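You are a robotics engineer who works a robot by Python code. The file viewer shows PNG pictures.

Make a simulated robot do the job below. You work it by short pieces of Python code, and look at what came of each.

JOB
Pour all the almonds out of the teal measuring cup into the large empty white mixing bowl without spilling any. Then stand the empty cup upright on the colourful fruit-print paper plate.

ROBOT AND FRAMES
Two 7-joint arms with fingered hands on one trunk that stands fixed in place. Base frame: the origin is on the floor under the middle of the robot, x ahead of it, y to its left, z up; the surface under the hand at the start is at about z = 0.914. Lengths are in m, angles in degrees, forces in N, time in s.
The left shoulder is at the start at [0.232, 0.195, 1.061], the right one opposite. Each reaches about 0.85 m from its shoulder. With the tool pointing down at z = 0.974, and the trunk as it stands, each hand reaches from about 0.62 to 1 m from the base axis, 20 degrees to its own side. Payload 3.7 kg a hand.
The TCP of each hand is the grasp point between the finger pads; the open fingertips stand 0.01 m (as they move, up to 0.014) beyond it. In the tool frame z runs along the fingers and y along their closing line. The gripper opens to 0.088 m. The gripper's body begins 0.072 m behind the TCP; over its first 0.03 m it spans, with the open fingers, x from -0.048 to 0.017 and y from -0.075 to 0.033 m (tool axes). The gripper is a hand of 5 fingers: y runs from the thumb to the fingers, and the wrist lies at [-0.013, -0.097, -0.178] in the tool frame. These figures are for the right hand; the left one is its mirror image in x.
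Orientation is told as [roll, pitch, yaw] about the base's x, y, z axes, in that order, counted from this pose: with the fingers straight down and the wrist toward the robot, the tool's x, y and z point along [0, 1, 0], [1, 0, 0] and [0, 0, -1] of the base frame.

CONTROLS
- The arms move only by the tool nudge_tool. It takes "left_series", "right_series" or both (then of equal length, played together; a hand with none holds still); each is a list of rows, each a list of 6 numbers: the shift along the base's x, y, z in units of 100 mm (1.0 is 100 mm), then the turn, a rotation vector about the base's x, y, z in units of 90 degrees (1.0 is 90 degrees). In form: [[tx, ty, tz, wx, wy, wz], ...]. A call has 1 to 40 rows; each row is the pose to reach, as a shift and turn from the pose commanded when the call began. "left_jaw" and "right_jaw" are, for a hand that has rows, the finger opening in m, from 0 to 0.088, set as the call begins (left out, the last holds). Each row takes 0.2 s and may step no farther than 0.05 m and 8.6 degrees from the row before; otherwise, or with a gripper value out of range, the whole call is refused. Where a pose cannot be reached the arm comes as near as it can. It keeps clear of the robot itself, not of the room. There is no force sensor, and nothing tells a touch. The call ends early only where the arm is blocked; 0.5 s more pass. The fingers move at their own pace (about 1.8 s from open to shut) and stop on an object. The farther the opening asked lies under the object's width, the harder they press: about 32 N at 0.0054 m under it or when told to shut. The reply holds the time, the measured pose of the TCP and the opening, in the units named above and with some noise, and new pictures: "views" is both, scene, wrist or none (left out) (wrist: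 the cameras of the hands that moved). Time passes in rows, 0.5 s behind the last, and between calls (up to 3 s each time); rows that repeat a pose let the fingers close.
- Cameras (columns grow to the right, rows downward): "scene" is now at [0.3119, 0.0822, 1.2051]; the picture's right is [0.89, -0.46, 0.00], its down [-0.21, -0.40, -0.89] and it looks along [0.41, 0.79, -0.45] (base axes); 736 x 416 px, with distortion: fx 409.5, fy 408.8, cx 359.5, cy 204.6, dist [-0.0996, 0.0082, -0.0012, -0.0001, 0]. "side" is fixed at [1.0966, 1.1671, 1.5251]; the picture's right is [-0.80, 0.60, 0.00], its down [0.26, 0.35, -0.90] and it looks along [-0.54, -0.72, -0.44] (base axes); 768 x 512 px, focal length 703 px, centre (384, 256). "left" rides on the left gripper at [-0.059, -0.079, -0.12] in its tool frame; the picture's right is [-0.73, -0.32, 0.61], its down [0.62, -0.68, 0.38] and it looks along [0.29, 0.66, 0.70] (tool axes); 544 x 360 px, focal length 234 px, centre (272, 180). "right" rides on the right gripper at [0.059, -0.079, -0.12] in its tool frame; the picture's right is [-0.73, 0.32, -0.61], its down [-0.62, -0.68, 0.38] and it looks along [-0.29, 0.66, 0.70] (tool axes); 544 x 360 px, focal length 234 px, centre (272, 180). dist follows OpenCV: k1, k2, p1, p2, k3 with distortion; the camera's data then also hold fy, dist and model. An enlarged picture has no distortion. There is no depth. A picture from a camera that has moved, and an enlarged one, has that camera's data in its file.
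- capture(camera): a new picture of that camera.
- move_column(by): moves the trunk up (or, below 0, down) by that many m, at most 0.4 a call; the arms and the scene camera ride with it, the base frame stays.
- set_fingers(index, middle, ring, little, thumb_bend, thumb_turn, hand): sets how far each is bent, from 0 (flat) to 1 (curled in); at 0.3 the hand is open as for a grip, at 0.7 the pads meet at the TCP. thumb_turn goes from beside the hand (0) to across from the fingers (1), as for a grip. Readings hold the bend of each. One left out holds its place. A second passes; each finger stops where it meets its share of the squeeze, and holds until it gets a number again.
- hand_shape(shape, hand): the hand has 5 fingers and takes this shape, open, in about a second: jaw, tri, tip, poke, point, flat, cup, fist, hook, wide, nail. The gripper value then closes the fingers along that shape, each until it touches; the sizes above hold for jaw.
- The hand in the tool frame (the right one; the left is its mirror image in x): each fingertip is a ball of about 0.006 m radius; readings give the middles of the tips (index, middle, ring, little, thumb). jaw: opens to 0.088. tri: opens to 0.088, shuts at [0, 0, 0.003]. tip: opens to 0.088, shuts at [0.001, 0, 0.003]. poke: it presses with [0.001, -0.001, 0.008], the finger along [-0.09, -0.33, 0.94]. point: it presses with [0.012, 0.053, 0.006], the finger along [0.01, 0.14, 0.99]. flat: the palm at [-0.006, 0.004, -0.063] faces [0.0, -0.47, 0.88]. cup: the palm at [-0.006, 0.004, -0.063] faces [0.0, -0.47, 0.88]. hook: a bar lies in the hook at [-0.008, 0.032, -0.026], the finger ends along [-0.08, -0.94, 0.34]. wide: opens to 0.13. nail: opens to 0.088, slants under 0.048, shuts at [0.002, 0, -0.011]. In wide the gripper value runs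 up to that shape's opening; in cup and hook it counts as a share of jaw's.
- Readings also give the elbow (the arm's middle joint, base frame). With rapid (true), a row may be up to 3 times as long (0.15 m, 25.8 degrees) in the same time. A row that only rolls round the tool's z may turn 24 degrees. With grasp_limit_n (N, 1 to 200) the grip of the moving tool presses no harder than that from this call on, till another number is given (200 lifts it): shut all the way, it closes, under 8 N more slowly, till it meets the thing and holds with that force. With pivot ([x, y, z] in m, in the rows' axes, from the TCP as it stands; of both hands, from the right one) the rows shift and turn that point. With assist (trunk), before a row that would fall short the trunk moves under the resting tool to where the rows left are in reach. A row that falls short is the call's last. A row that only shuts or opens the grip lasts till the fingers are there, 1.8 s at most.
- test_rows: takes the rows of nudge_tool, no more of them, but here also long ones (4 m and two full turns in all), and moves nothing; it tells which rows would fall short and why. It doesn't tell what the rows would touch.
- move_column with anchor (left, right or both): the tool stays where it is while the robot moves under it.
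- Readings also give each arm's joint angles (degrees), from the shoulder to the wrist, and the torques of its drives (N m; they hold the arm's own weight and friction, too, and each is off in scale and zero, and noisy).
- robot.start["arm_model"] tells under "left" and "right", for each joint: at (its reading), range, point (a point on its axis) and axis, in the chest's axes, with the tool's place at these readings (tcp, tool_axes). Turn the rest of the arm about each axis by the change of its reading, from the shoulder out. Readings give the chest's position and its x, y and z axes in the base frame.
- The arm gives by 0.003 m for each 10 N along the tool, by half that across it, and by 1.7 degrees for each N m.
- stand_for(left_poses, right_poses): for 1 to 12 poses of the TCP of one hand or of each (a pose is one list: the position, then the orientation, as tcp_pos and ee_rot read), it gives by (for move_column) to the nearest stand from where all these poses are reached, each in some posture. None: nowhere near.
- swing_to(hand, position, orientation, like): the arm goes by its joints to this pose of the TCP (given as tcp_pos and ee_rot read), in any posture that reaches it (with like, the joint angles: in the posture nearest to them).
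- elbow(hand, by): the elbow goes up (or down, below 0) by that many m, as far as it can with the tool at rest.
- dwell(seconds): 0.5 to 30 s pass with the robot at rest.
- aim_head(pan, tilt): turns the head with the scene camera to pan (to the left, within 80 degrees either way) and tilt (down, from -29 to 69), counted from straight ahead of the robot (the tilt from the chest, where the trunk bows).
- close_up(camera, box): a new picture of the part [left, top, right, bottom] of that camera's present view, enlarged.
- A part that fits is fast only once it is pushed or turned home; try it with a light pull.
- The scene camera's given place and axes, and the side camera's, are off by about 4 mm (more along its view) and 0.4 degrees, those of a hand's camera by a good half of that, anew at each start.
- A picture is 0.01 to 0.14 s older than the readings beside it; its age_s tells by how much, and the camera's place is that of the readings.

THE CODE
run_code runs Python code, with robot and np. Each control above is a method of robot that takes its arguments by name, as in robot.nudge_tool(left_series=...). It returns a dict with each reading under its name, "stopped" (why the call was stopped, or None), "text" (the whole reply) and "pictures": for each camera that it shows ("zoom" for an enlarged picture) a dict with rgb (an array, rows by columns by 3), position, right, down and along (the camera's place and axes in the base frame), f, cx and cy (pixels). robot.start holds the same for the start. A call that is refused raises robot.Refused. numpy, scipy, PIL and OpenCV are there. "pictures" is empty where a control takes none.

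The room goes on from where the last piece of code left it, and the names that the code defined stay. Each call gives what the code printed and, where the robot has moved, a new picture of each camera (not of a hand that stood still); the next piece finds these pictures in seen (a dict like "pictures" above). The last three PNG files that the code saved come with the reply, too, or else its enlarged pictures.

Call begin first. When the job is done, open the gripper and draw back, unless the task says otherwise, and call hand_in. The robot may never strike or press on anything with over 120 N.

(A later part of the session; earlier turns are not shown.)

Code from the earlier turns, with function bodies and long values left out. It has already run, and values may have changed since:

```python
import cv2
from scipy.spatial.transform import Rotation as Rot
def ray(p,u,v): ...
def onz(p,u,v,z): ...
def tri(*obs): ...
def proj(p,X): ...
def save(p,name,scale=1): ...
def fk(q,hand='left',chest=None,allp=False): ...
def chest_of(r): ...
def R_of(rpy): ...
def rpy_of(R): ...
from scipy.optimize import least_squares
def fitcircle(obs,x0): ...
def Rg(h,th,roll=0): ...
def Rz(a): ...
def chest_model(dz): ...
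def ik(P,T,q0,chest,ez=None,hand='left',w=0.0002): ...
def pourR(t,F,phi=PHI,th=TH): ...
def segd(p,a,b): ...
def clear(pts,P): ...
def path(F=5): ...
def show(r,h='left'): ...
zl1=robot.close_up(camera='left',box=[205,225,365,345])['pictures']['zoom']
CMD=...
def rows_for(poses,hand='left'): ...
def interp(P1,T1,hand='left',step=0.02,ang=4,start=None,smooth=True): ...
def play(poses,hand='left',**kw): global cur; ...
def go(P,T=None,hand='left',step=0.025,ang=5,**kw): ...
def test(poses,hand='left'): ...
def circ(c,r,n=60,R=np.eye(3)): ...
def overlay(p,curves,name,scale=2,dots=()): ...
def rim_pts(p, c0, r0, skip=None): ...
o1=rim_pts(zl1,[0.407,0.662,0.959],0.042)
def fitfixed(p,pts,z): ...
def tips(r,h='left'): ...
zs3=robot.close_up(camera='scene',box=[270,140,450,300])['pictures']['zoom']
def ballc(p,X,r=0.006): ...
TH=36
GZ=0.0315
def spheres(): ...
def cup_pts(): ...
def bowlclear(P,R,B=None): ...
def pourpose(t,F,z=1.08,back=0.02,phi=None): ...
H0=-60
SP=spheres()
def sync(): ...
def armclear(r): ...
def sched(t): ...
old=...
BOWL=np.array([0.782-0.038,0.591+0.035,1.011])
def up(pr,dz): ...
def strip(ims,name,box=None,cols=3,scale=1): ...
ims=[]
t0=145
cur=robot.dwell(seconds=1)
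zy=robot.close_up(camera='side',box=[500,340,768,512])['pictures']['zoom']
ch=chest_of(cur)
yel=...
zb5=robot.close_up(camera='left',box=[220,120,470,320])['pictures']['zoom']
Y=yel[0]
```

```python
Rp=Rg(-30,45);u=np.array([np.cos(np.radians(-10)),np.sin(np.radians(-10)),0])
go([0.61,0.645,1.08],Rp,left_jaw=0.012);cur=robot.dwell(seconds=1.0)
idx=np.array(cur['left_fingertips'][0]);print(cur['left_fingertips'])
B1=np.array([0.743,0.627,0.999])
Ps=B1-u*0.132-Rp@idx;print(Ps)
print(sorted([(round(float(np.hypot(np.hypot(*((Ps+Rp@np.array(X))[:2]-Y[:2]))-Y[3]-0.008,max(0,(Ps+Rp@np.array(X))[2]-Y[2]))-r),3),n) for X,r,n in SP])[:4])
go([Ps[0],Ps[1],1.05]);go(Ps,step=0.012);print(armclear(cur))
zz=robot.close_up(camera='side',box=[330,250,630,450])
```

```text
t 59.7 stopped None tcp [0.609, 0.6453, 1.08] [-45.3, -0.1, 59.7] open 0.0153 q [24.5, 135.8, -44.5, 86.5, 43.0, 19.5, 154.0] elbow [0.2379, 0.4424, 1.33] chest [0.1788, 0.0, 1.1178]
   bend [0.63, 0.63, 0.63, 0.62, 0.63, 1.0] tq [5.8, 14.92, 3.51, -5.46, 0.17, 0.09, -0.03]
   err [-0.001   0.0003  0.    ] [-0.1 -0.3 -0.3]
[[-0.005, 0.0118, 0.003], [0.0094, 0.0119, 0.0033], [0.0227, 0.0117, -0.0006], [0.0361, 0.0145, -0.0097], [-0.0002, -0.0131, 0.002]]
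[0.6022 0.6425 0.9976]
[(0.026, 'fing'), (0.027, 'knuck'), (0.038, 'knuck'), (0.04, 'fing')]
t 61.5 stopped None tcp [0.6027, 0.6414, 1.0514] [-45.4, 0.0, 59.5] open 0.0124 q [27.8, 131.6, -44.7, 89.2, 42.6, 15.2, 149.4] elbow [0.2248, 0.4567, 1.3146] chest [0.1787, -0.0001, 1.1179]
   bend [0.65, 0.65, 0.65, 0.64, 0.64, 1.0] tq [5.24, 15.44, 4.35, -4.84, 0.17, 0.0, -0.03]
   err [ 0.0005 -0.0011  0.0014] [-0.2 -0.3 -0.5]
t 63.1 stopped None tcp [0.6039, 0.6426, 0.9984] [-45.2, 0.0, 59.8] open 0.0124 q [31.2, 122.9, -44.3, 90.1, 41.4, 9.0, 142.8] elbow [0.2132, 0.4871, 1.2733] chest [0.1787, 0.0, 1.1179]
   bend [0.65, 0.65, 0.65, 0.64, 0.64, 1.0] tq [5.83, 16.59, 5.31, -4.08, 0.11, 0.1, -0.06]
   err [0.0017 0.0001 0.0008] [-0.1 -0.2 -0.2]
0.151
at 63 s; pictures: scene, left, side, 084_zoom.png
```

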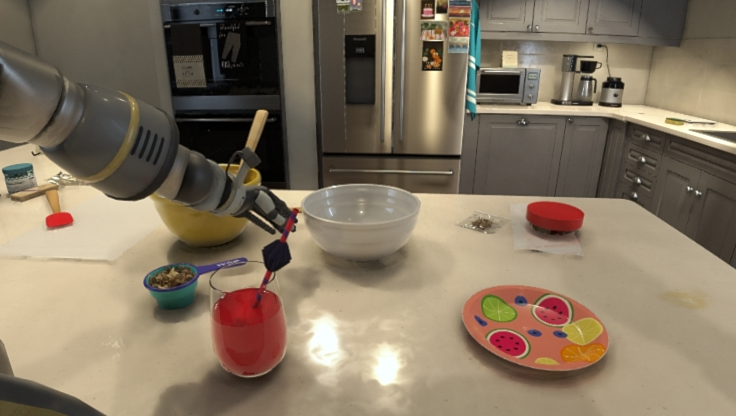

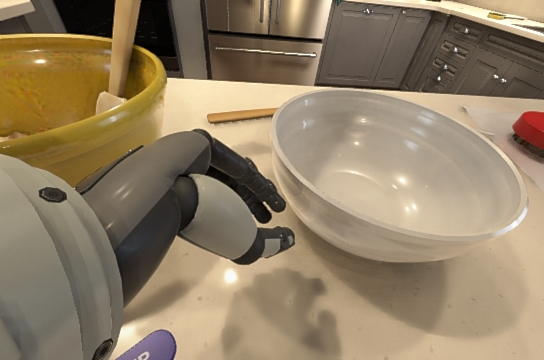

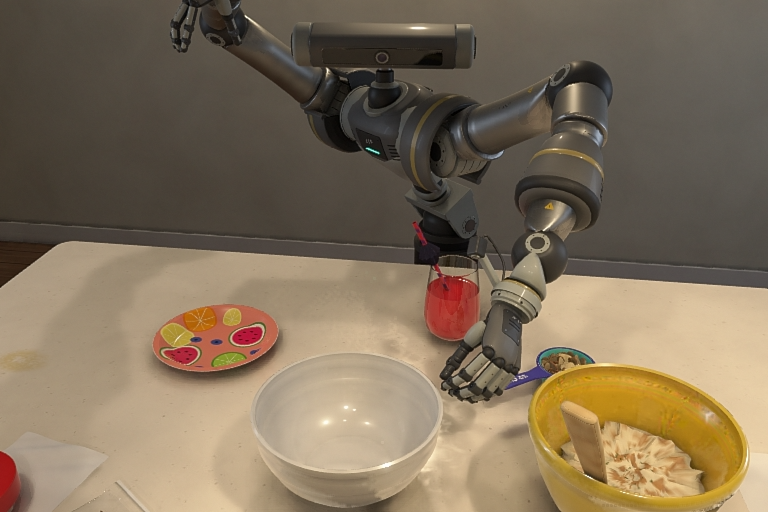

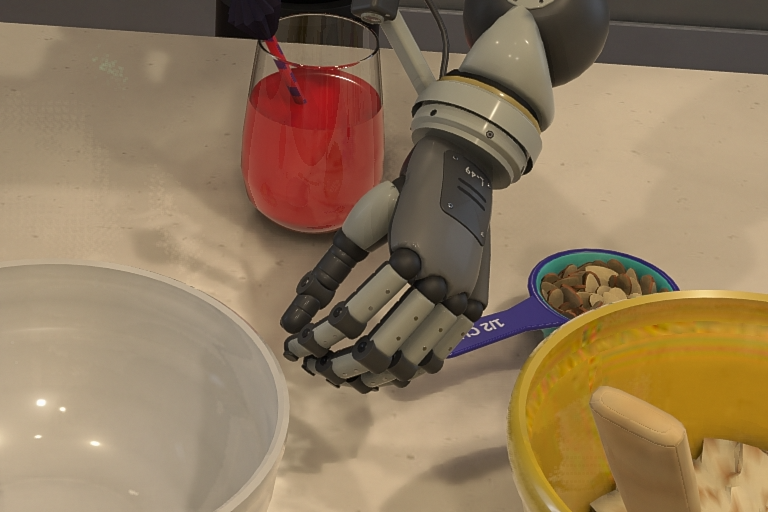

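```python
go(Ps+u*0.032,step=0.005)
zz=robot.close_up(camera='side',box=[200,300,500,500])['pictures']['zoom']
overlay(zz,[circ([0.7427,0.6204,1.0165],0.109),circ([0.7809,0.5851,1.0165],0.109)],'o1.png',scale=1)
```

```text
t 65.5 stopped None tcp [0.633, 0.6378, 0.9978] [-45.2, 0.1, 59.9] open 0.0135 q [22.7, 123.0, -36.7, 87.0, 42.4, 8.4, 144.9] elbow [0.2398, 0.4818, 1.2728] chest [0.1785, 0.0001, 1.1179]
   bend [0.65, 0.65, 0.65, 0.64, 0.64, 1.0] tq [7.56, 17.31, 6.52, -4.26, 0.29, 0.36, 0.06]
   err [-0.0007  0.0008  0.0002] [-0.2 -0.1 -0.1]
at 66 s; pictures: scene, left, side, o1.png
```

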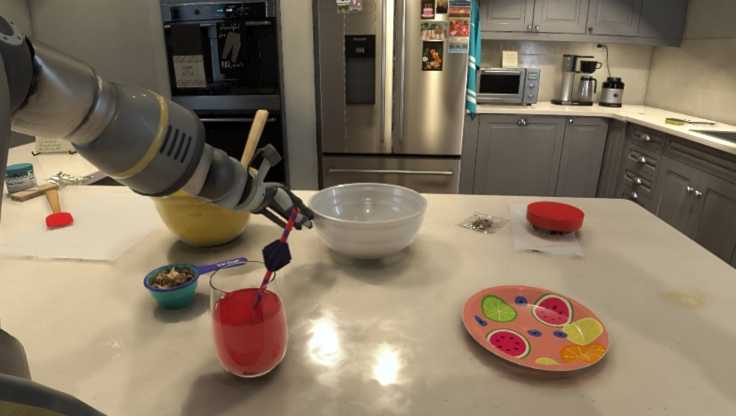

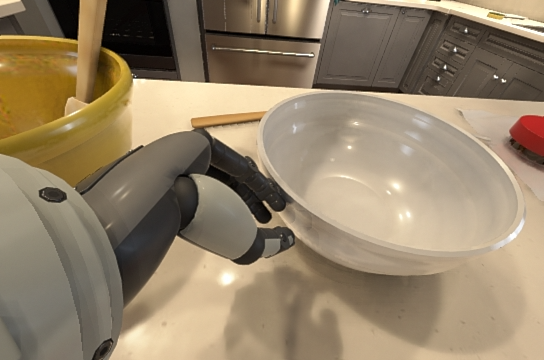

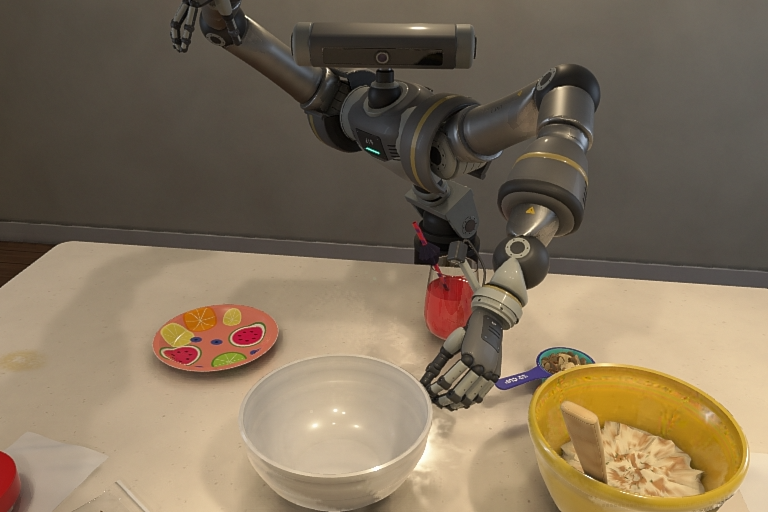

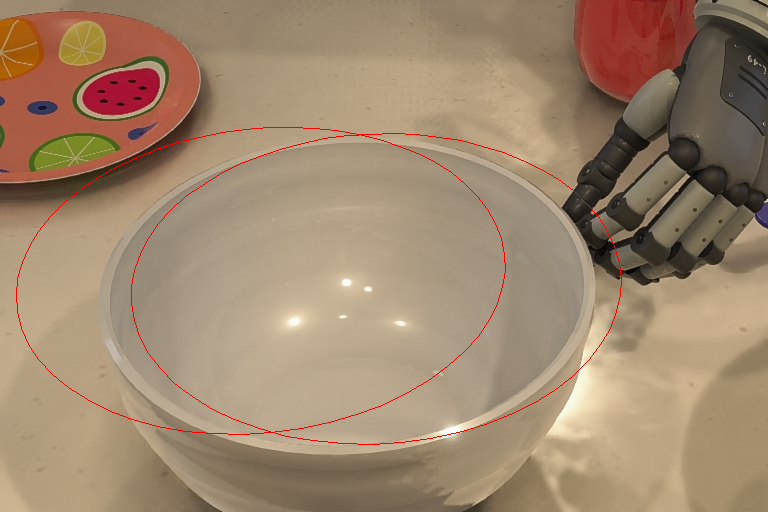

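```python
u2=np.array([np.cos(np.radians(-28)),np.sin(np.radians(-28)),0])
go(CMD['left'][0]+u2*0.015,step=0.004)
go(CMD['left'][0]-u*0.02,step=0.01)
go(CMD['left'][0]+[-0.01,0,0.09])
go([0.60,0.65,1.10],Rg(-45,40),left_jaw=0.088)
zz=robot.close_up(camera='side',box=[200,300,500,500])['pictures']['zoom']
zb6=robot.close_up(camera='left',box=[220,100,490,320])['pictures']['zoom']
```

```text
t 67.2 stopped None tcp [0.6455, 0.6309, 0.9986] [-45.2, 0.0, 59.9] open 0.0116 q [19.9, 123.2, -33.5, 86.6, 42.9, 7.2, 145.4] elbow [0.2481, 0.4815, 1.271] chest [0.1784, 0.0001, 1.1179]
   bend [0.64, 0.65, 0.65, 0.64, 0.64, 1.0] tq [7.96, 16.14, 5.99, -3.83, 0.21, 0.46, 0.01]
   err [-0.0015  0.001   0.001 ] [-0.1 -0.2 -0.1]
t 68.2 stopped None tcp [0.6265, 0.6323, 0.9988] [-45.3, -0.1, 59.8] open 0.0129 q [25.5, 123.0, -38.3, 88.9, 42.5, 7.5, 143.8] elbow [0.2346, 0.482, 1.2746] chest [0.1787, 0.0, 1.1179]
   bend [0.64, 0.65, 0.65, 0.64, 0.64, 1.0] tq [5.95, 16.8, 5.22, -4.05, 0.12, 0.2, 0.02]
   err [-0.0008 -0.0011  0.0012] [-0.1 -0.3 -0.2]
t 69.8 stopped None tcp [0.6177, 0.6324, 1.0888] [-45.2, 0.0, 59.8] open 0.0124 q [23.1, 138.2, -43.6, 87.7, 45.9, 19.3, 153.4] elbow [0.2471, 0.4326, 1.3418] chest [0.1788, 0.0001, 1.1178]
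   bend [0.64, 0.65, 0.65, 0.64, 0.64, 1.0] tq [6.96, 14.95, 3.07, -4.91, 0.28, 0.06, 0.02]
   err [ 0.0004 -0.001   0.0012] [-0.1 -0.2 -0.2]
t 71.2 stopped None tcp [0.5997, 0.6484, 1.099] [-50.3, -0.2, 45.0] open 0.0808 q [24.7, 129.3, -44.8, 73.5, 38.0, 40.8, 151.6] elbow [0.2328, 0.465, 1.2991] chest [0.1788, -0.0002, 1.1208]
   bend [0.31, 0.31, 0.3, 0.36, 0.35, 0.98] tq [5.97, 17.48, 3.97, -4.85, 0.54, -0.01, -0.03]
   err [-0.0003 -0.0016 -0.001 ] [-0.1 -0.4 -0. ]
at 71 s; pictures: scene, left, side, 093_zoom.png, 094_zoom.png
```

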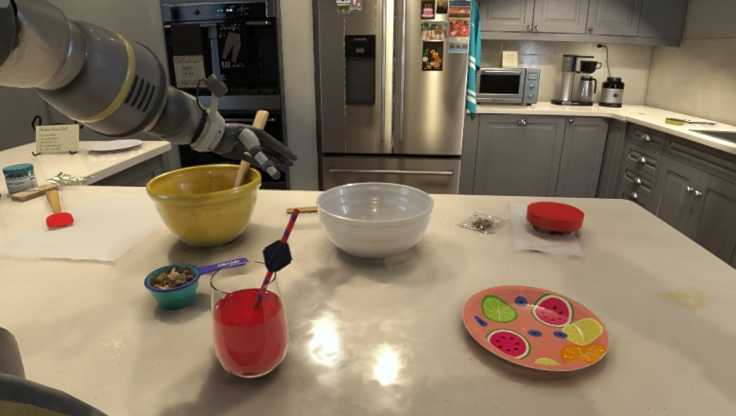

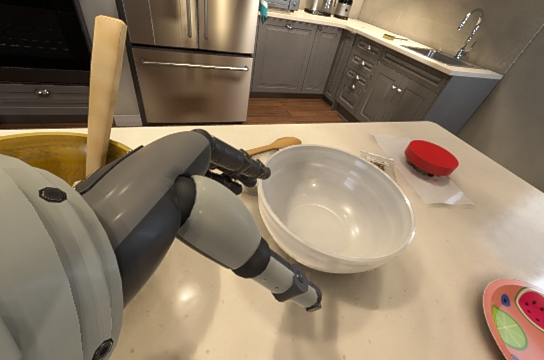

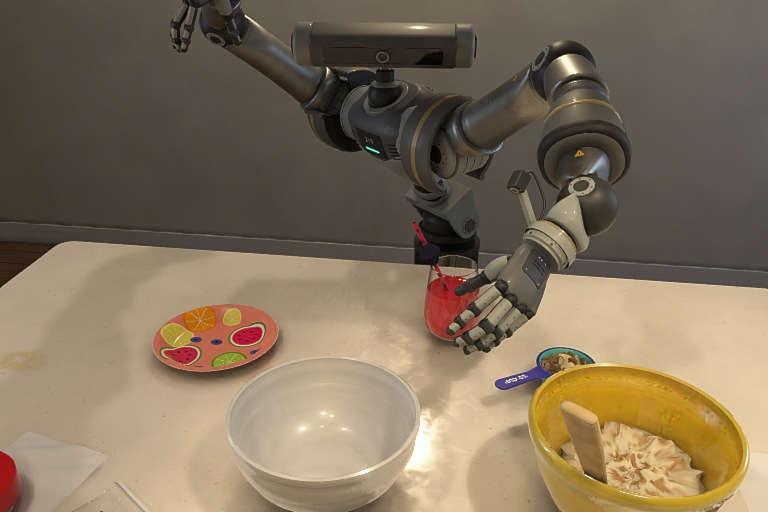

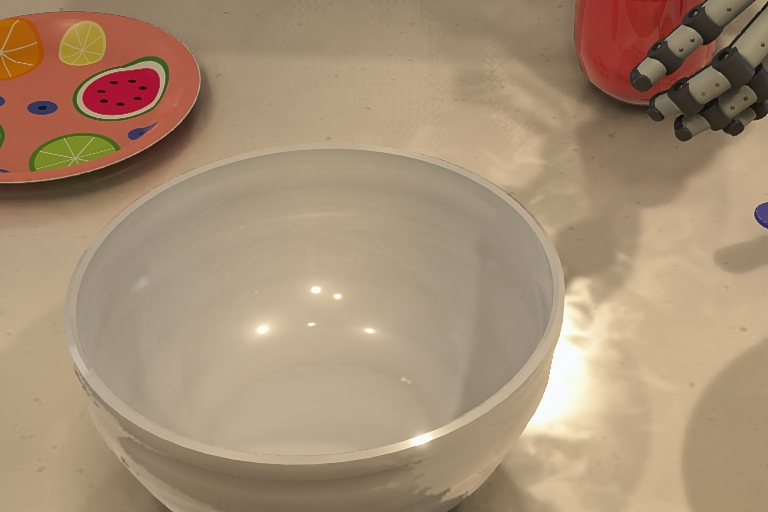

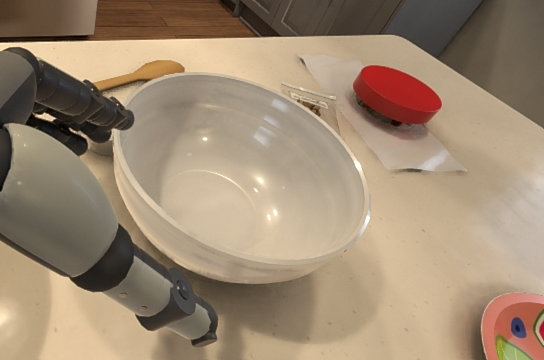

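```python
pz=[(65,315),(100,238),(190,172),(330,144),(450,164),(530,212),(565,285),(530,368),(420,443),(300,464),(180,447),(95,393)]
n2=fitfixed(zz,pz,1.0165);print(n2,'from start',n2[0][:2]-old[0][:2],np.hypot(*(n2[0][:2]-old[0][:2])))
print(fitfixed(zb6,[(135,95),(190,73),(260,87),(325,124),(362,172),(370,215),(345,250),(290,266),(220,256),(150,205),(118,160)],1.011))
sideRef=zz
CUPC=np.array([0.407,0.673,0.914])
Rgr=Rg(H0,TH);fw=np.array([np.cos(np.radians(H0)),np.sin(np.radians(H0)),0])
PG=CUPC+[0,0,GZ]
go(PG-fw*0.06+[0,0,0.15],Rgr);print(armclear(cur))
go(PG-fw*0.06+[0,0,0.06],Rgr);print(armclear(cur))
zl4=robot.close_up(camera='left',box=[200,130,420,320])['pictures']['zoom']
for z in (0.953,0.955,0.957): print(z,fitfixed(zl4,rim_pts(zl4,[0.407,0.673,0.955],0.041),z),fitfixed(zl1,o1,z)[0])
overlay(zl4,[circ([0.407,0.673,0.955],0.041)],'o1.png')
```

```text
(array([0.77  , 0.6131, 0.1096]), np.float64(0.0005793859949697125)) from start [-0.0109  0.0281] 0.030093556317977388
(array([0.7657, 0.6184, 0.1069]), np.float64(0.001127063339312732))
t 74.8 stopped None tcp [0.3777, 0.7253, 1.0954] [-54.2, 0.0, 30.0] open 0.0869 q [47.7, 116.1, -77.4, 42.0, 31.9, 88.3, 144.3] elbow [0.1638, 0.508, 1.2258] chest [0.1788, -0.0002, 1.1208]
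   bend [0.33, 0.3, 0.29, 0.3, 0.3, 0.97] tq [-0.01, 18.91, 2.75, -5.06, 0.68, 0.27, 0.0]
   err [ 0.0007  0.0003 -0.0001] [-0.2 -0.1 -0. ]
0.275
t 76.4 stopped None tcp [0.3765, 0.7256, 1.0066] [-54.2, -0.1, 30.0] open 0.0869 q [52.6, 110.0, -86.0, 45.3, 33.7, 83.2, 135.3] elbow [0.1642, 0.5162, 1.1901] chest [0.1787, -0.0004, 1.1209]
   bend [0.33, 0.3, 0.29, 0.3, 0.3, 0.97] tq [-0.98, 19.46, 3.2, -4.56, 0.58, 0.23, -0.03]
   err [-0.0005  0.0006  0.0011] [-0.1 -0.2 -0. ]
0.263
0.953 (array([0.4088, 0.6719, 0.0407]), np.float64(0.000154519047952089)) [0.4087 0.6728 0.0407]
0.955 (array([0.4072, 0.6727, 0.0403]), np.float64(0.0001527442526211289)) [0.4077 0.6732 0.0404]
0.957 (array([0.4056, 0.6735, 0.0398]), np.float64(0.00015096902588685834)) [0.4066 0.6736 0.0402]
at 76 s; pictures: scene, left, side, o1.png
```

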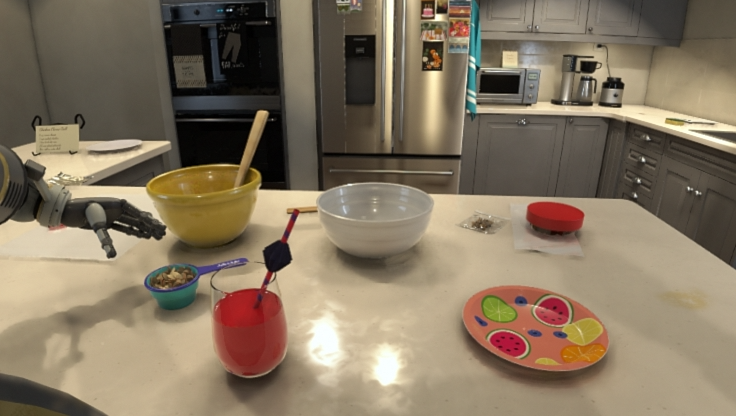

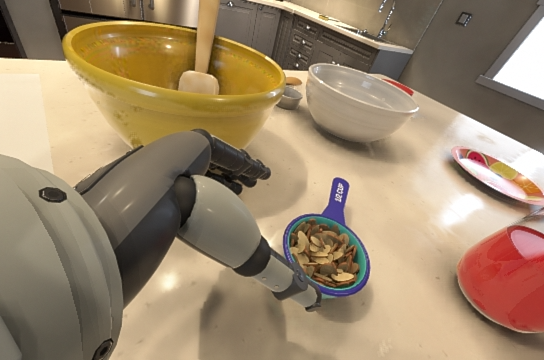

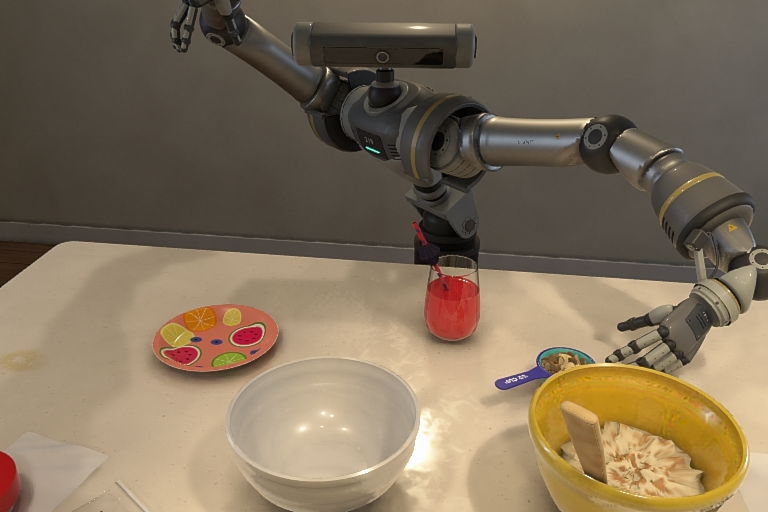

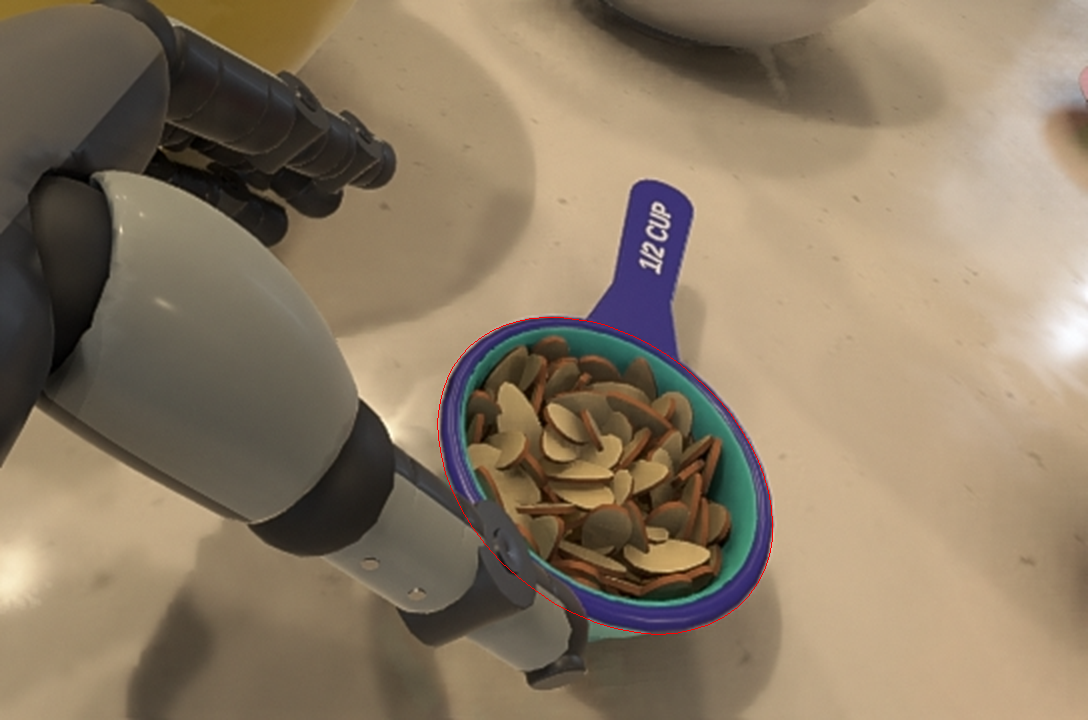

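```python
BOWL=np.array([0.770,0.619,1.011])
cur=robot.hand_shape(shape='wide',hand='left')
CUPC=np.array([0.4075,0.6725,0.914]);PG=CUPC+[0,0,GZ]+fw*0.002
go(PG-fw*0.05+[0,0,0.03],Rgr,left_jaw=0.10)
cur=robot.aim_head(pan=68,tilt=28)
go(PG-fw*0.045+[0,0,0.005],Rgr,step=0.008)
print(cur['left_fingertips'],tips(cur))
zs=robot.close_up(camera='scene',box=[220,150,400,260])['pictures']['zoom']
```

```text
t 78.2 stopped None tcp [0.3839, 0.7142, 0.9757] [-54.2, 0.0, 30.0] open 0.1048 q [53.3, 109.6, -87.7, 50.5, 34.8, 79.1, 131.3] elbow [0.1651, 0.519, 1.1857] chest [0.1788, -0.0003, 1.1209]
   bend [0.26, 0.25, 0.25, 0.23, 0.05, 1.0] tq [-0.52, 19.21, 3.31, -4.59, 0.59, 0.31, -0.03]
   err [0.0004 0.0001 0.0002] [-0.2 -0.1 -0. ]
t 81.2 stopped None tcp [0.3864, 0.7087, 0.9499] [-54.2, 0.0, 30.0] open 0.1015 q [53.9, 107.9, -89.7, 51.9, 35.9, 77.4, 128.6] elbow [0.1609, 0.5203, 1.1781] chest [0.1788, -0.0003, 1.1209]
   bend [0.27, 0.26, 0.26, 0.26, 0.07, 0.97] tq [-0.12, 18.94, 3.17, -4.46, 0.62, 0.37, -0.04]
   err [ 0.0004 -0.001  -0.0006] [-0.2 -0.1 -0. ]
[[-0.0054, 0.0543, -0.0016], [0.0092, 0.0564, 0.0001], [0.0237, 0.056, -0.0026], [0.0354, 0.0502, -0.0181], [-0.0012, -0.0556, -0.0023]] [[0.4344 0.7342 0.9552]
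 [0.4326 0.7415 0.9424]
 [0.4269 0.7505 0.9322]
 [0.4122 0.7644 0.9318]
 [0.3377 0.6819 0.9522]]
at 81 s; pictures: scene, left, side, 104_zoom.png
```

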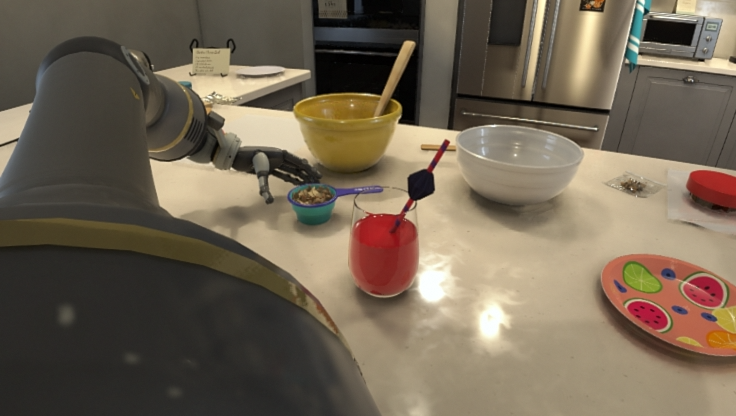

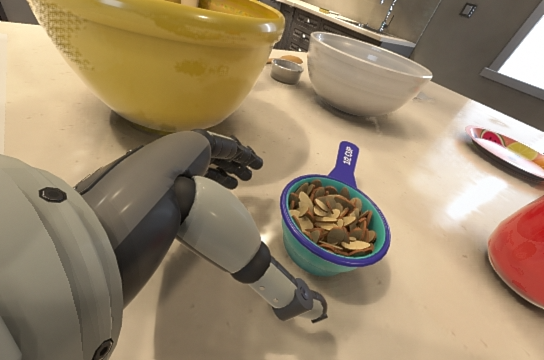

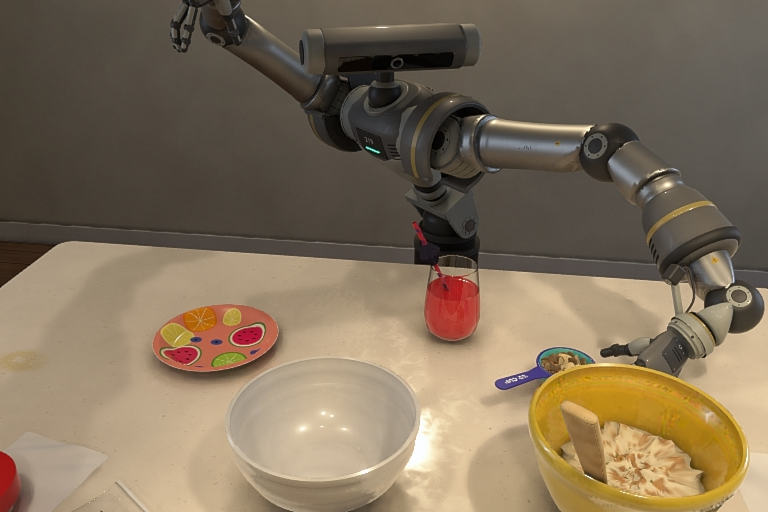

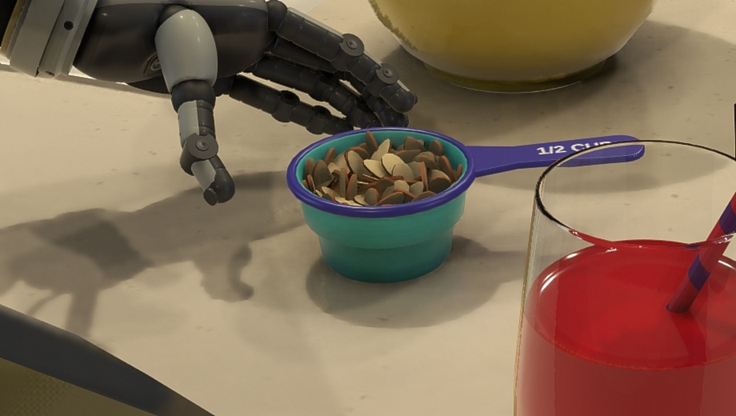

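```python
zl5=robot.close_up(camera='left',box=[220,120,440,330])['pictures']['zoom']
o5=rim_pts(zl5,[0.407,0.673,0.955],0.041)
for z in (0.953,0.955,0.957): print(z,fitfixed(zl5,o5,z))
go(PG-fw*0.03+[0,0,0.0005],Rgr,step=0.008)
go(PG+[0,0,0.0],Rgr,step=0.008)
cur=robot.dwell(seconds=0.5);show(cur)
print(tips(cur))
zs=robot.close_up(camera='scene',box=[250,155,390,240])['pictures']['zoom']
zl=robot.close_up(camera='left',box=[170,110,400,340])['pictures']['zoom']
```

```text
0.953 (array([0.41  , 0.6722, 0.0411]), np.float64(0.00020791629059913107))
0.955 (array([0.4078, 0.6731, 0.0404]), np.float64(0.00020436907271512684))
0.957 (array([0.4057, 0.674 , 0.0397]), np.float64(0.00020082088569459375))
t 82.1 stopped None tcp [0.3939, 0.6965, 0.9463] [-54.1, 0.0, 30.0] open 0.1008 q [53.8, 109.9, -88.5, 57.7, 35.9, 73.7, 126.9] elbow [0.1633, 0.5176, 1.1873] chest [0.1788, -0.0004, 1.1209]
   bend [0.27, 0.26, 0.26, 0.27, 0.09, 0.97] tq [-0.64, 18.61, 3.33, -4.56, 0.57, 0.41, -0.06]
   err [ 0.0004 -0.0002  0.0003] [-0.1 -0.  -0. ]
t 83.6 stopped None tcp [0.4095, 0.6707, 0.9467] [-54.2, 0.0, 29.9] open 0.1008 q [53.4, 113.6, -85.9, 67.7, 35.8, 67.4, 124.9] elbow [0.1533, 0.5129, 1.2092] chest [0.1787, -0.0003, 1.1209]
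   bend [0.27, 0.26, 0.26, 0.27, 0.09, 0.97] tq [-0.08, 17.94, 3.83, -4.06, 0.57, 0.38, -0.06]
   err [ 0.001  -0.0001  0.0012] [-0.2 -0.1 -0.1]
t 84.1 stopped None tcp [0.4095, 0.6709, 0.9466] [-54.2, 0.0, 29.9] open 0.1008 q [53.4, 113.6, -85.9, 67.6, 35.8, 67.4, 124.9] elbow [0.1533, 0.5129, 1.2092] chest [0.1788, -0.0003, 1.1209]
   bend [0.27, 0.26, 0.26, 0.27, 0.09, 0.97] tq [0.0, 17.31, 3.68, -4.17, 0.58, 0.43, -0.04]
[[0.4575 0.6964 0.9519]
 [0.4558 0.7036 0.9391]
 [0.4501 0.7127 0.9289]
 [0.4354 0.7266 0.9285]
 [0.3601 0.6444 0.9474]]
at 84 s; pictures: scene, left, side, 106_zoom.png, 110_zoom.png, 111_zoom.png
```

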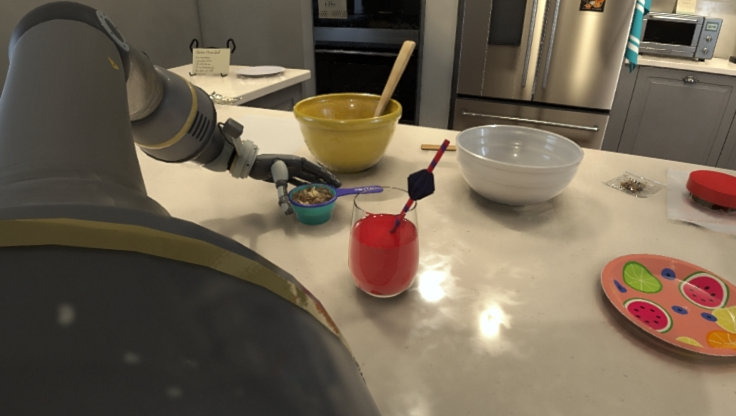

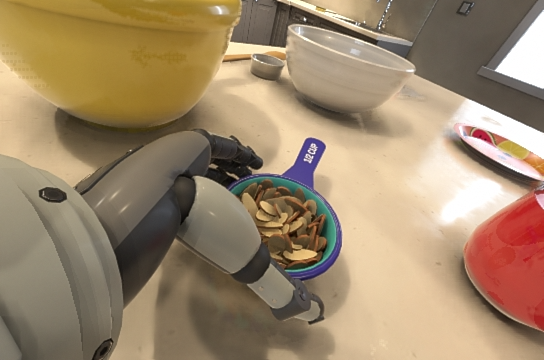

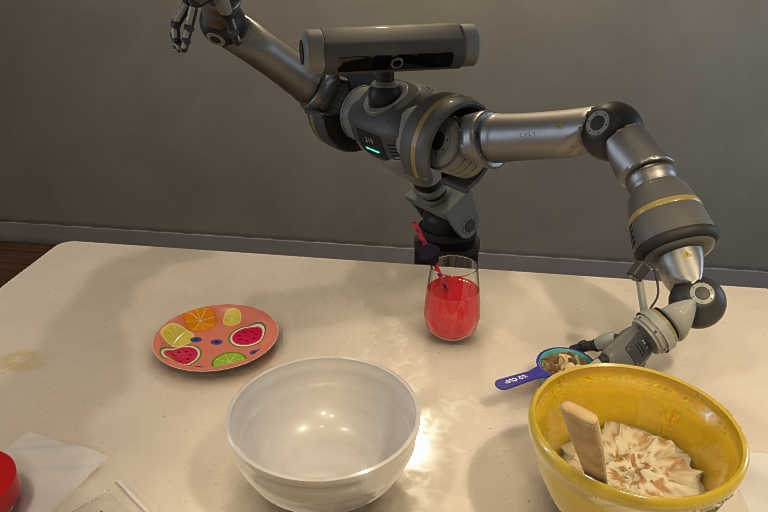

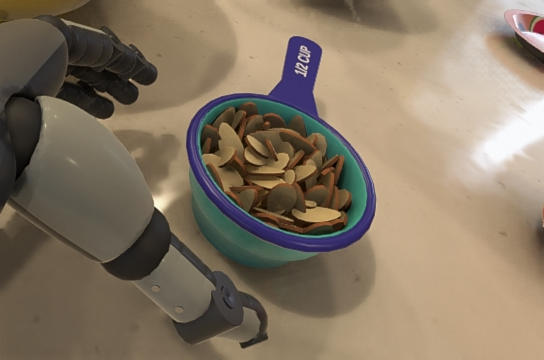

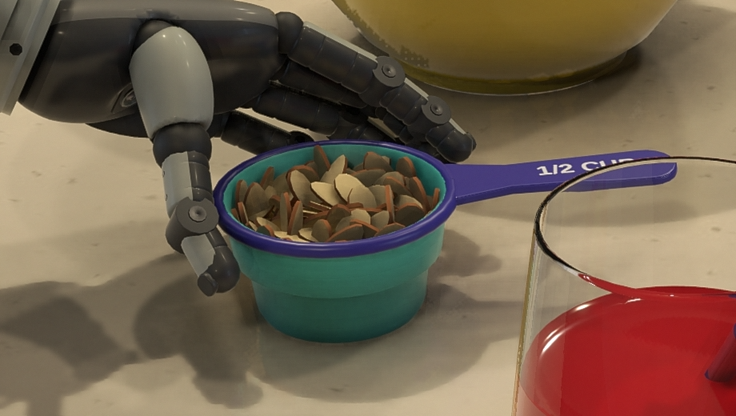

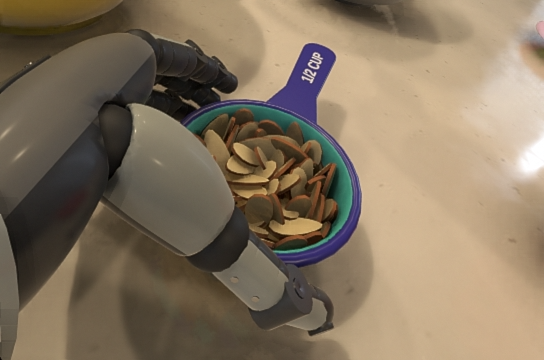

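```python
PG2=PG+[-0.0005,0,-0.0025]
go(PG2,Rgr,grasp_limit_n=14)
cur=robot.hand_shape(shape='jaw',hand='left');show(cur)
def rel(r):
    T=tips(r)-CUPC;lf=np.array([-fw[1],fw[0],0]);return np.stack([T@fw,T@lf,T[:,2],np.hypot(T[:,0],T[:,1])],1)
print(rel(cur))
zs=robot.close_up(camera='scene',box=[250,155,390,240])['pictures']['zoom']
zl=robot.close_up(camera='left',box=[170,110,400,340])['pictures']['zoom']
```

```text
t 84.6 stopped None tcp [0.4092, 0.6715, 0.9437] [-54.2, 0.0, 29.9] open 0.1008 q [53.4, 113.2, -86.2, 67.4, 35.9, 67.4, 124.6] elbow [0.154, 0.5098, 1.2053] chest [0.1788, -0.0002, 1.1208]
   bend [0.27, 0.26, 0.26, 0.27, 0.09, 0.97] tq [0.45, 17.9, 3.54, -4.2, 0.64, 0.38, -0.07]
   err [0.0012 0.0007 0.0007] [-0.2 -0.1 -0.1]
t 85.5 stopped None tcp [0.4091, 0.6715, 0.9441] [-54.2, 0.0, 29.9] open 0.0826 q [53.5, 113.3, -86.2, 67.4, 35.9, 67.4, 124.6] elbow [0.154, 0.5098, 1.2053] chest [0.1787, -0.0003, 1.1209]
   bend [0.3, 0.29, 0.29, 0.3, 0.35, 0.98] tq [-0.16, 18.06, 3.71, -4.01, 0.58, 0.41, -0.04]
[[ 0.0064  0.0507  0.0325  0.0511]
 [-0.0006  0.0513  0.0201  0.0513]
 [-0.0115  0.0521  0.0122  0.0534]
 [-0.0331  0.0503  0.0106  0.0603]
 [ 0.0024 -0.0502  0.0296  0.0503]]
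at 86 s; pictures: scene, left, side, 115_zoom.png, 116_zoom.png
```

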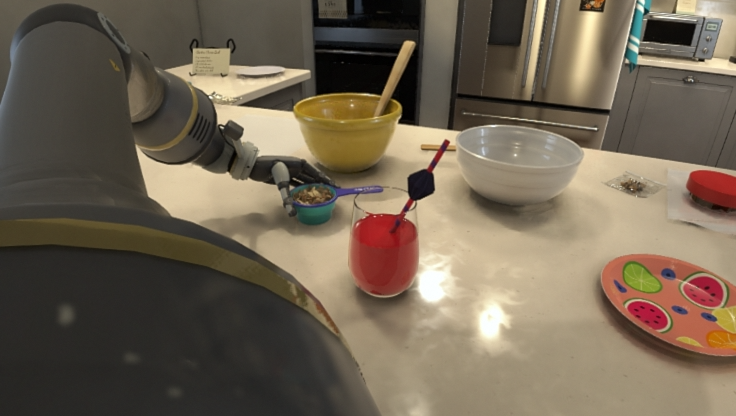

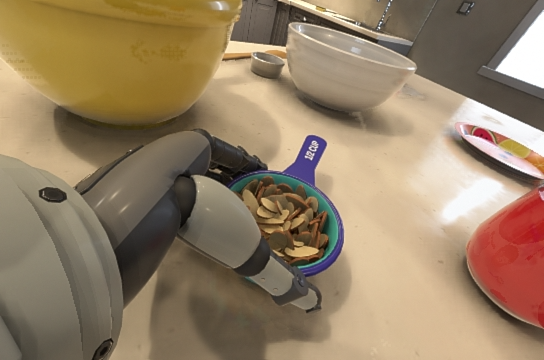

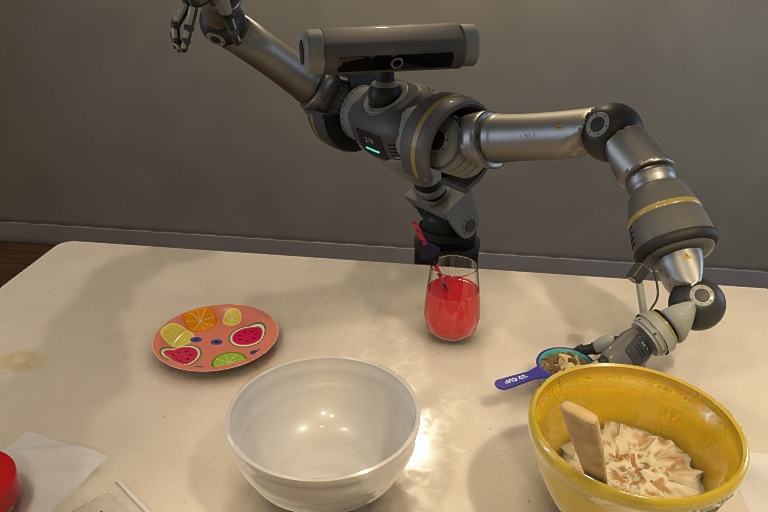

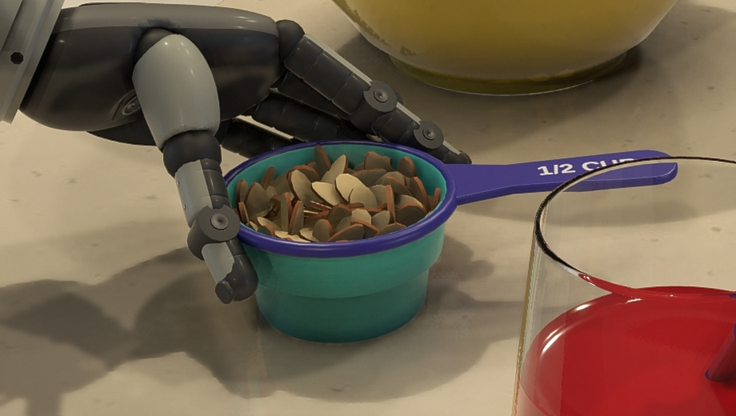

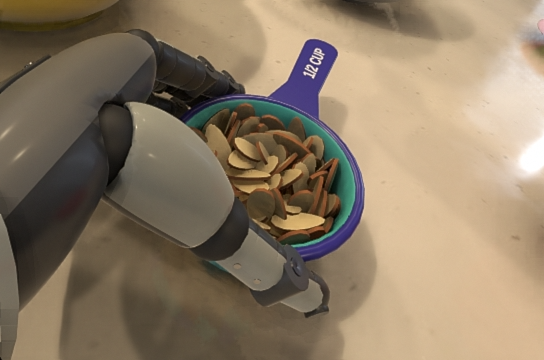

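```python
wl_before=robot.capture(camera='left')['pictures']['left']
cur=robot.set_fingers(hand='left',index=0.55,middle=0.55,ring=0.55,thumb_bend=0.55);show(cur);print(rel(cur))
cur=robot.dwell(seconds=1);print(cur['text']);print(rel(cur))
zs=robot.close_up(camera='scene',box=[250,155,390,240])['pictures']['zoom']
zl=robot.close_up(camera='left',box=[170,110,400,340])['pictures']['zoom']
```

```text
t 86.7 stopped None tcp [0.4092, 0.6715, 0.944] [-54.2, -0.1, 30.1] open 0.0676 q [53.5, 113.3, -86.2, 67.5, 35.9, 67.4, 124.6] elbow [0.154, 0.5098, 1.2053] chest [0.1788, -0.0003, 1.1209]
   bend [0.31, 0.42, 0.46, 0.3, 0.46, 0.95] tq [-0.08, 17.88, 3.77, -4.05, 0.59, 0.52, -0.01]
[[ 0.0085  0.049   0.0331  0.0497]
 [-0.0009  0.0387  0.0197  0.0387]
 [-0.0097  0.033   0.0095  0.0344]
 [-0.0327  0.0484  0.0105  0.0585]
 [ 0.008  -0.0341  0.0332  0.035 ]]
time_s: 87.9
left_tcp_pos: [0.4092, 0.6715, 0.9439]
left_ee_rot: [-54.2, -0.1, 29.9]
left_opening: 0.0679
left_shape: fingers
left_bend: [0.31, 0.42, 0.47, 0.3, 0.46, 0.95]
left_fingertips: [[-0.0064, 0.048, 0.0038], [0.0099, 0.0377, 0.004], [0.024, 0.0308, 0.0026], [0.036, 0.0475, -0.0164], [-0.0063, -0.0351, 0.0031]]
left_joint angles: [53.5, 113.3, -86.2, 67.4, 35.9, 67.4, 124.6]
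left_joint torques: [0.0, 17.85, 3.62, -4.02, 0.58, 0.48, -0.02]
left_elbow: [0.154, 0.5098, 1.2053]
right_tcp_pos: [0.5994, 0.0068, 1.3179]
right_ee_rot: [0.3, 0.1, 0.4]
right_opening: 0.0874
right_shape: jaw
right_bend: [0.3, 0.3, 0.3, 0.3, 0.3, 0.97]
right_fingertips: [[0.0045, 0.0494, 0.0022], [-0.0094, 0.0499, 0.0026], [-0.0239, 0.0501, -0.0004], [-0.0357, 0.0479, -0.0163], [0.0009, -0.0495, 0.0011]]
right_joint angles: [155.5, 14.5, -66.2, 80.7, -94.8, 112.7, -115.0]
right_joint torques: [13.06, 1.22, 4.95, -2.55, -0.4, -0.26, 0.05]
right_elbow: [0.4535, -0.2523, 1.3121]
trunk travel left (down, up): [-0.134, 0.281]
chest position: [0.1788, -0.0003, 1.1208]
chest axes: [[0.8697, 0.0, -0.4936], [0.0, 1.0, 0.0], [0.4936, 0.0, 0.8697]]
head pan, tilt: [67.9, 28.0]
[[ 0.0086  0.049   0.033   0.0497]
 [-0.0008  0.0387  0.0196  0.0387]
 [-0.0102  0.0318  0.009   0.0334]
 [-0.0326  0.0486  0.0104  0.0585]
 [ 0.0079 -0.0341  0.0331  0.035 ]]
at 89 s; pictures: scene, left, side, 121_zoom.png, 122_zoom.png
```

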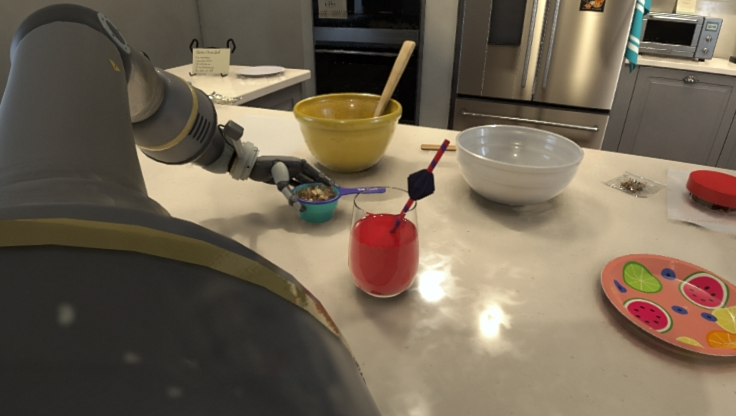

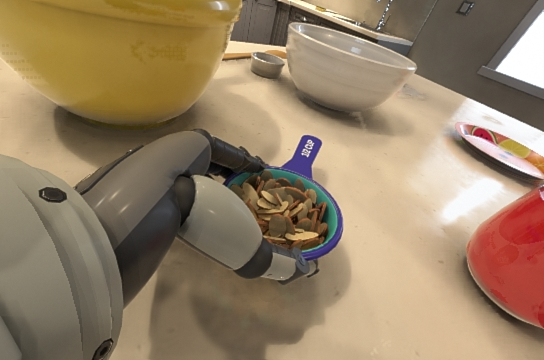

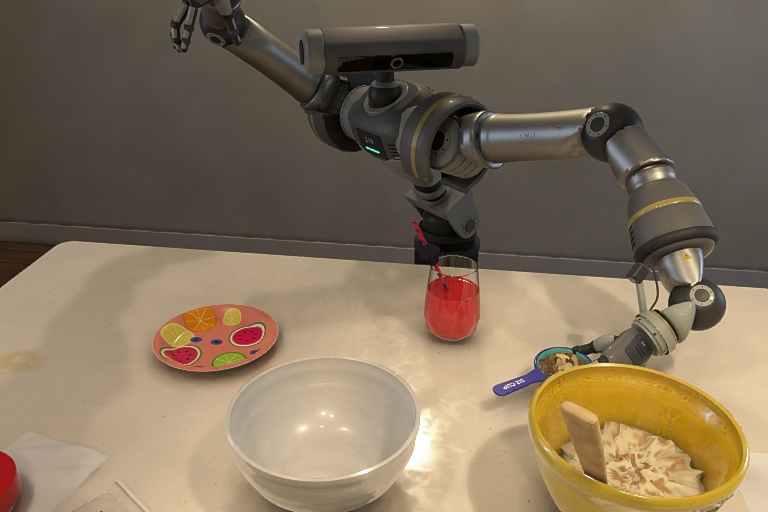

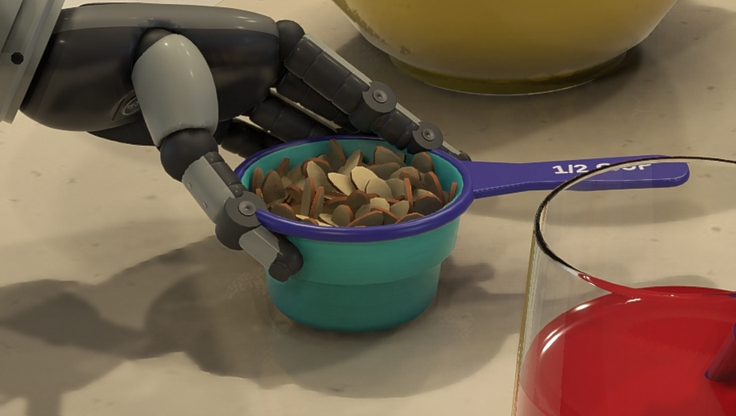

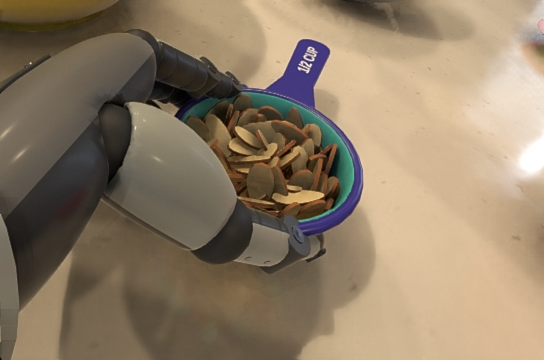

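```python
def purple_edge(p,C,N,r0=0.0404,hdir=None,w=0.012):
    hsv=cv2.cvtColor(p['rgb'],cv2.COLOR_RGB2HSV).astype(int)
    m=((hsv[...,0]>105)&(hsv[...,0]<145)&(hsv[...,1]>90)&(hsv[...,2]>30))
    a=np.cross(N,[0,1,0.1]);a/=np.linalg.norm(a);b=np.cross(N,a);out=[]
    for t in np.radians(np.arange(0,360,5)):
        e=a*np.cos(t)+b*np.sin(t)
        if hdir is not None and e@hdir>np.cos(np.radians(32)): continue
        rr=np.arange(r0-w,r0+w,0.0002);uv=proj(p,C+rr[:,None]*e);ij=np.round(uv).astype(int)
        if not((ij[:,0]>=0)&(ij[:,0]<m.shape[1])&(ij[:,1]>=0)&(ij[:,1]<m.shape[0])).all(): continue
        k=np.where(m[ij[:,1],ij[:,0]])[0]
        if len(k)>=16 and k[-1]<len(rr)-2 and k[-1]-k[0]<len(k)+8: out.append(tuple(uv[k[-1]]))
    return out
def basisN(N):
    a=np.cross(N,[0,1,0.1]);a/=np.linalg.norm(a);return np.stack([a,np.cross(N,a),N],1)
def fit3d(obs,C0,N0):
    B=basisN(N0);c0=circ([0,0,0],1,240)
    def un(x):
        Rr=Rot.from_rotvec(B[:,0]*x[3]+B[:,1]*x[4]).as_matrix();return C0+x[:3],Rr@B
    def f(x):
        C,Bx=un(x);res=[]
        for p,pts,off,wt in obs:
            # rim as a torus: distance of each ray to the core circle minus the tube radius
            core=C+off+0.0384*c0@Bx.T
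            for u,v in pts:
                o,d=ray(p,u,v);res.append(wt*(np.linalg.norm(np.cross(core-o,d),axis=1).min()-0.0022))
        return res
    s=least_squares(f,np.zeros(5),x_scale=[0.001]*3+[0.02]*2,loss='soft_l1',f_scale=0.0004,diff_step=None)
    C,Bx=un(s.x);return C,Bx[:,2],np.abs(s.fun).mean()
pl=[(185,120),(215,98),(260,89),(325,116),(352,146),(363,185),(350,215),(322,232)]
ps=[(233,172),(270,146),(340,135),(420,143),(474,192),(440,225),(360,242),(290,235)]
def fitpl(obs,C0,N0):
    B=basisN(N0)
    def un(x): return C0+x[:3],Rot.from_rotvec(B[:,0]*x[3]+B[:,1]*x[4]).as_matrix()@N0
    def f(x):
        C,N=un(x);res=[]
        for p,pts,off,r in obs:
            for u,v in pts:
                o,d=ray(p,u,v);X=o+d*((C+off-o)@N)/(d@N);res.append(np.linalg.norm(X-C-off)-r)
        return res
    s=least_squares(f,np.zeros(5),x_scale=[0.001]*3+[0.02]*2);C,N=un(s.x);return C,N,np.abs(s.fun).mean()
C,N,e=fitpl([(zl,pl,np.zeros(3),0.0404),(zs,ps,np.array([0.0055,0.001,0]),0.043)],np.array([0.412,0.675,0.958]),np.array([0.1,0.1,0.99]))
print(C,N,e,np.degrees(np.arccos(N[2]/np.linalg.norm(N))))
N/=np.linalg.norm(N)
cur=robot.dwell(seconds=3);print(rel(cur),cur['left_bend'])
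zl_=robot.close_up(camera='left',box=[170,110,400,340])['pictures']['zoom']
overlay(zl_,[circ(C,0.0404,R=basisN(N))],'o1.png')
overlay(zs,[circ(C+[0.0055,0.001,0],0.041,R=basisN(N)),circ(C+[0.0055,0.001,0]-N*0.0415,0.028,R=basisN(N))],'o2.png')
```

```text
[0.4132 0.6721 0.9571] [0.0449 0.013  0.999 ] 0.0012218991820369903 2.678564784100898
[[ 0.0086  0.049   0.0331  0.0497]
 [-0.0008  0.0387  0.0197  0.0387]
 [-0.0102  0.0318  0.0091  0.0334]
 [-0.0326  0.0486  0.0105  0.0585]
 [ 0.0079 -0.0341  0.0332  0.035 ]] [0.31, 0.42, 0.47, 0.3, 0.46, 0.95]
at 96 s; pictures: scene, side, o1.png, o2.png
```

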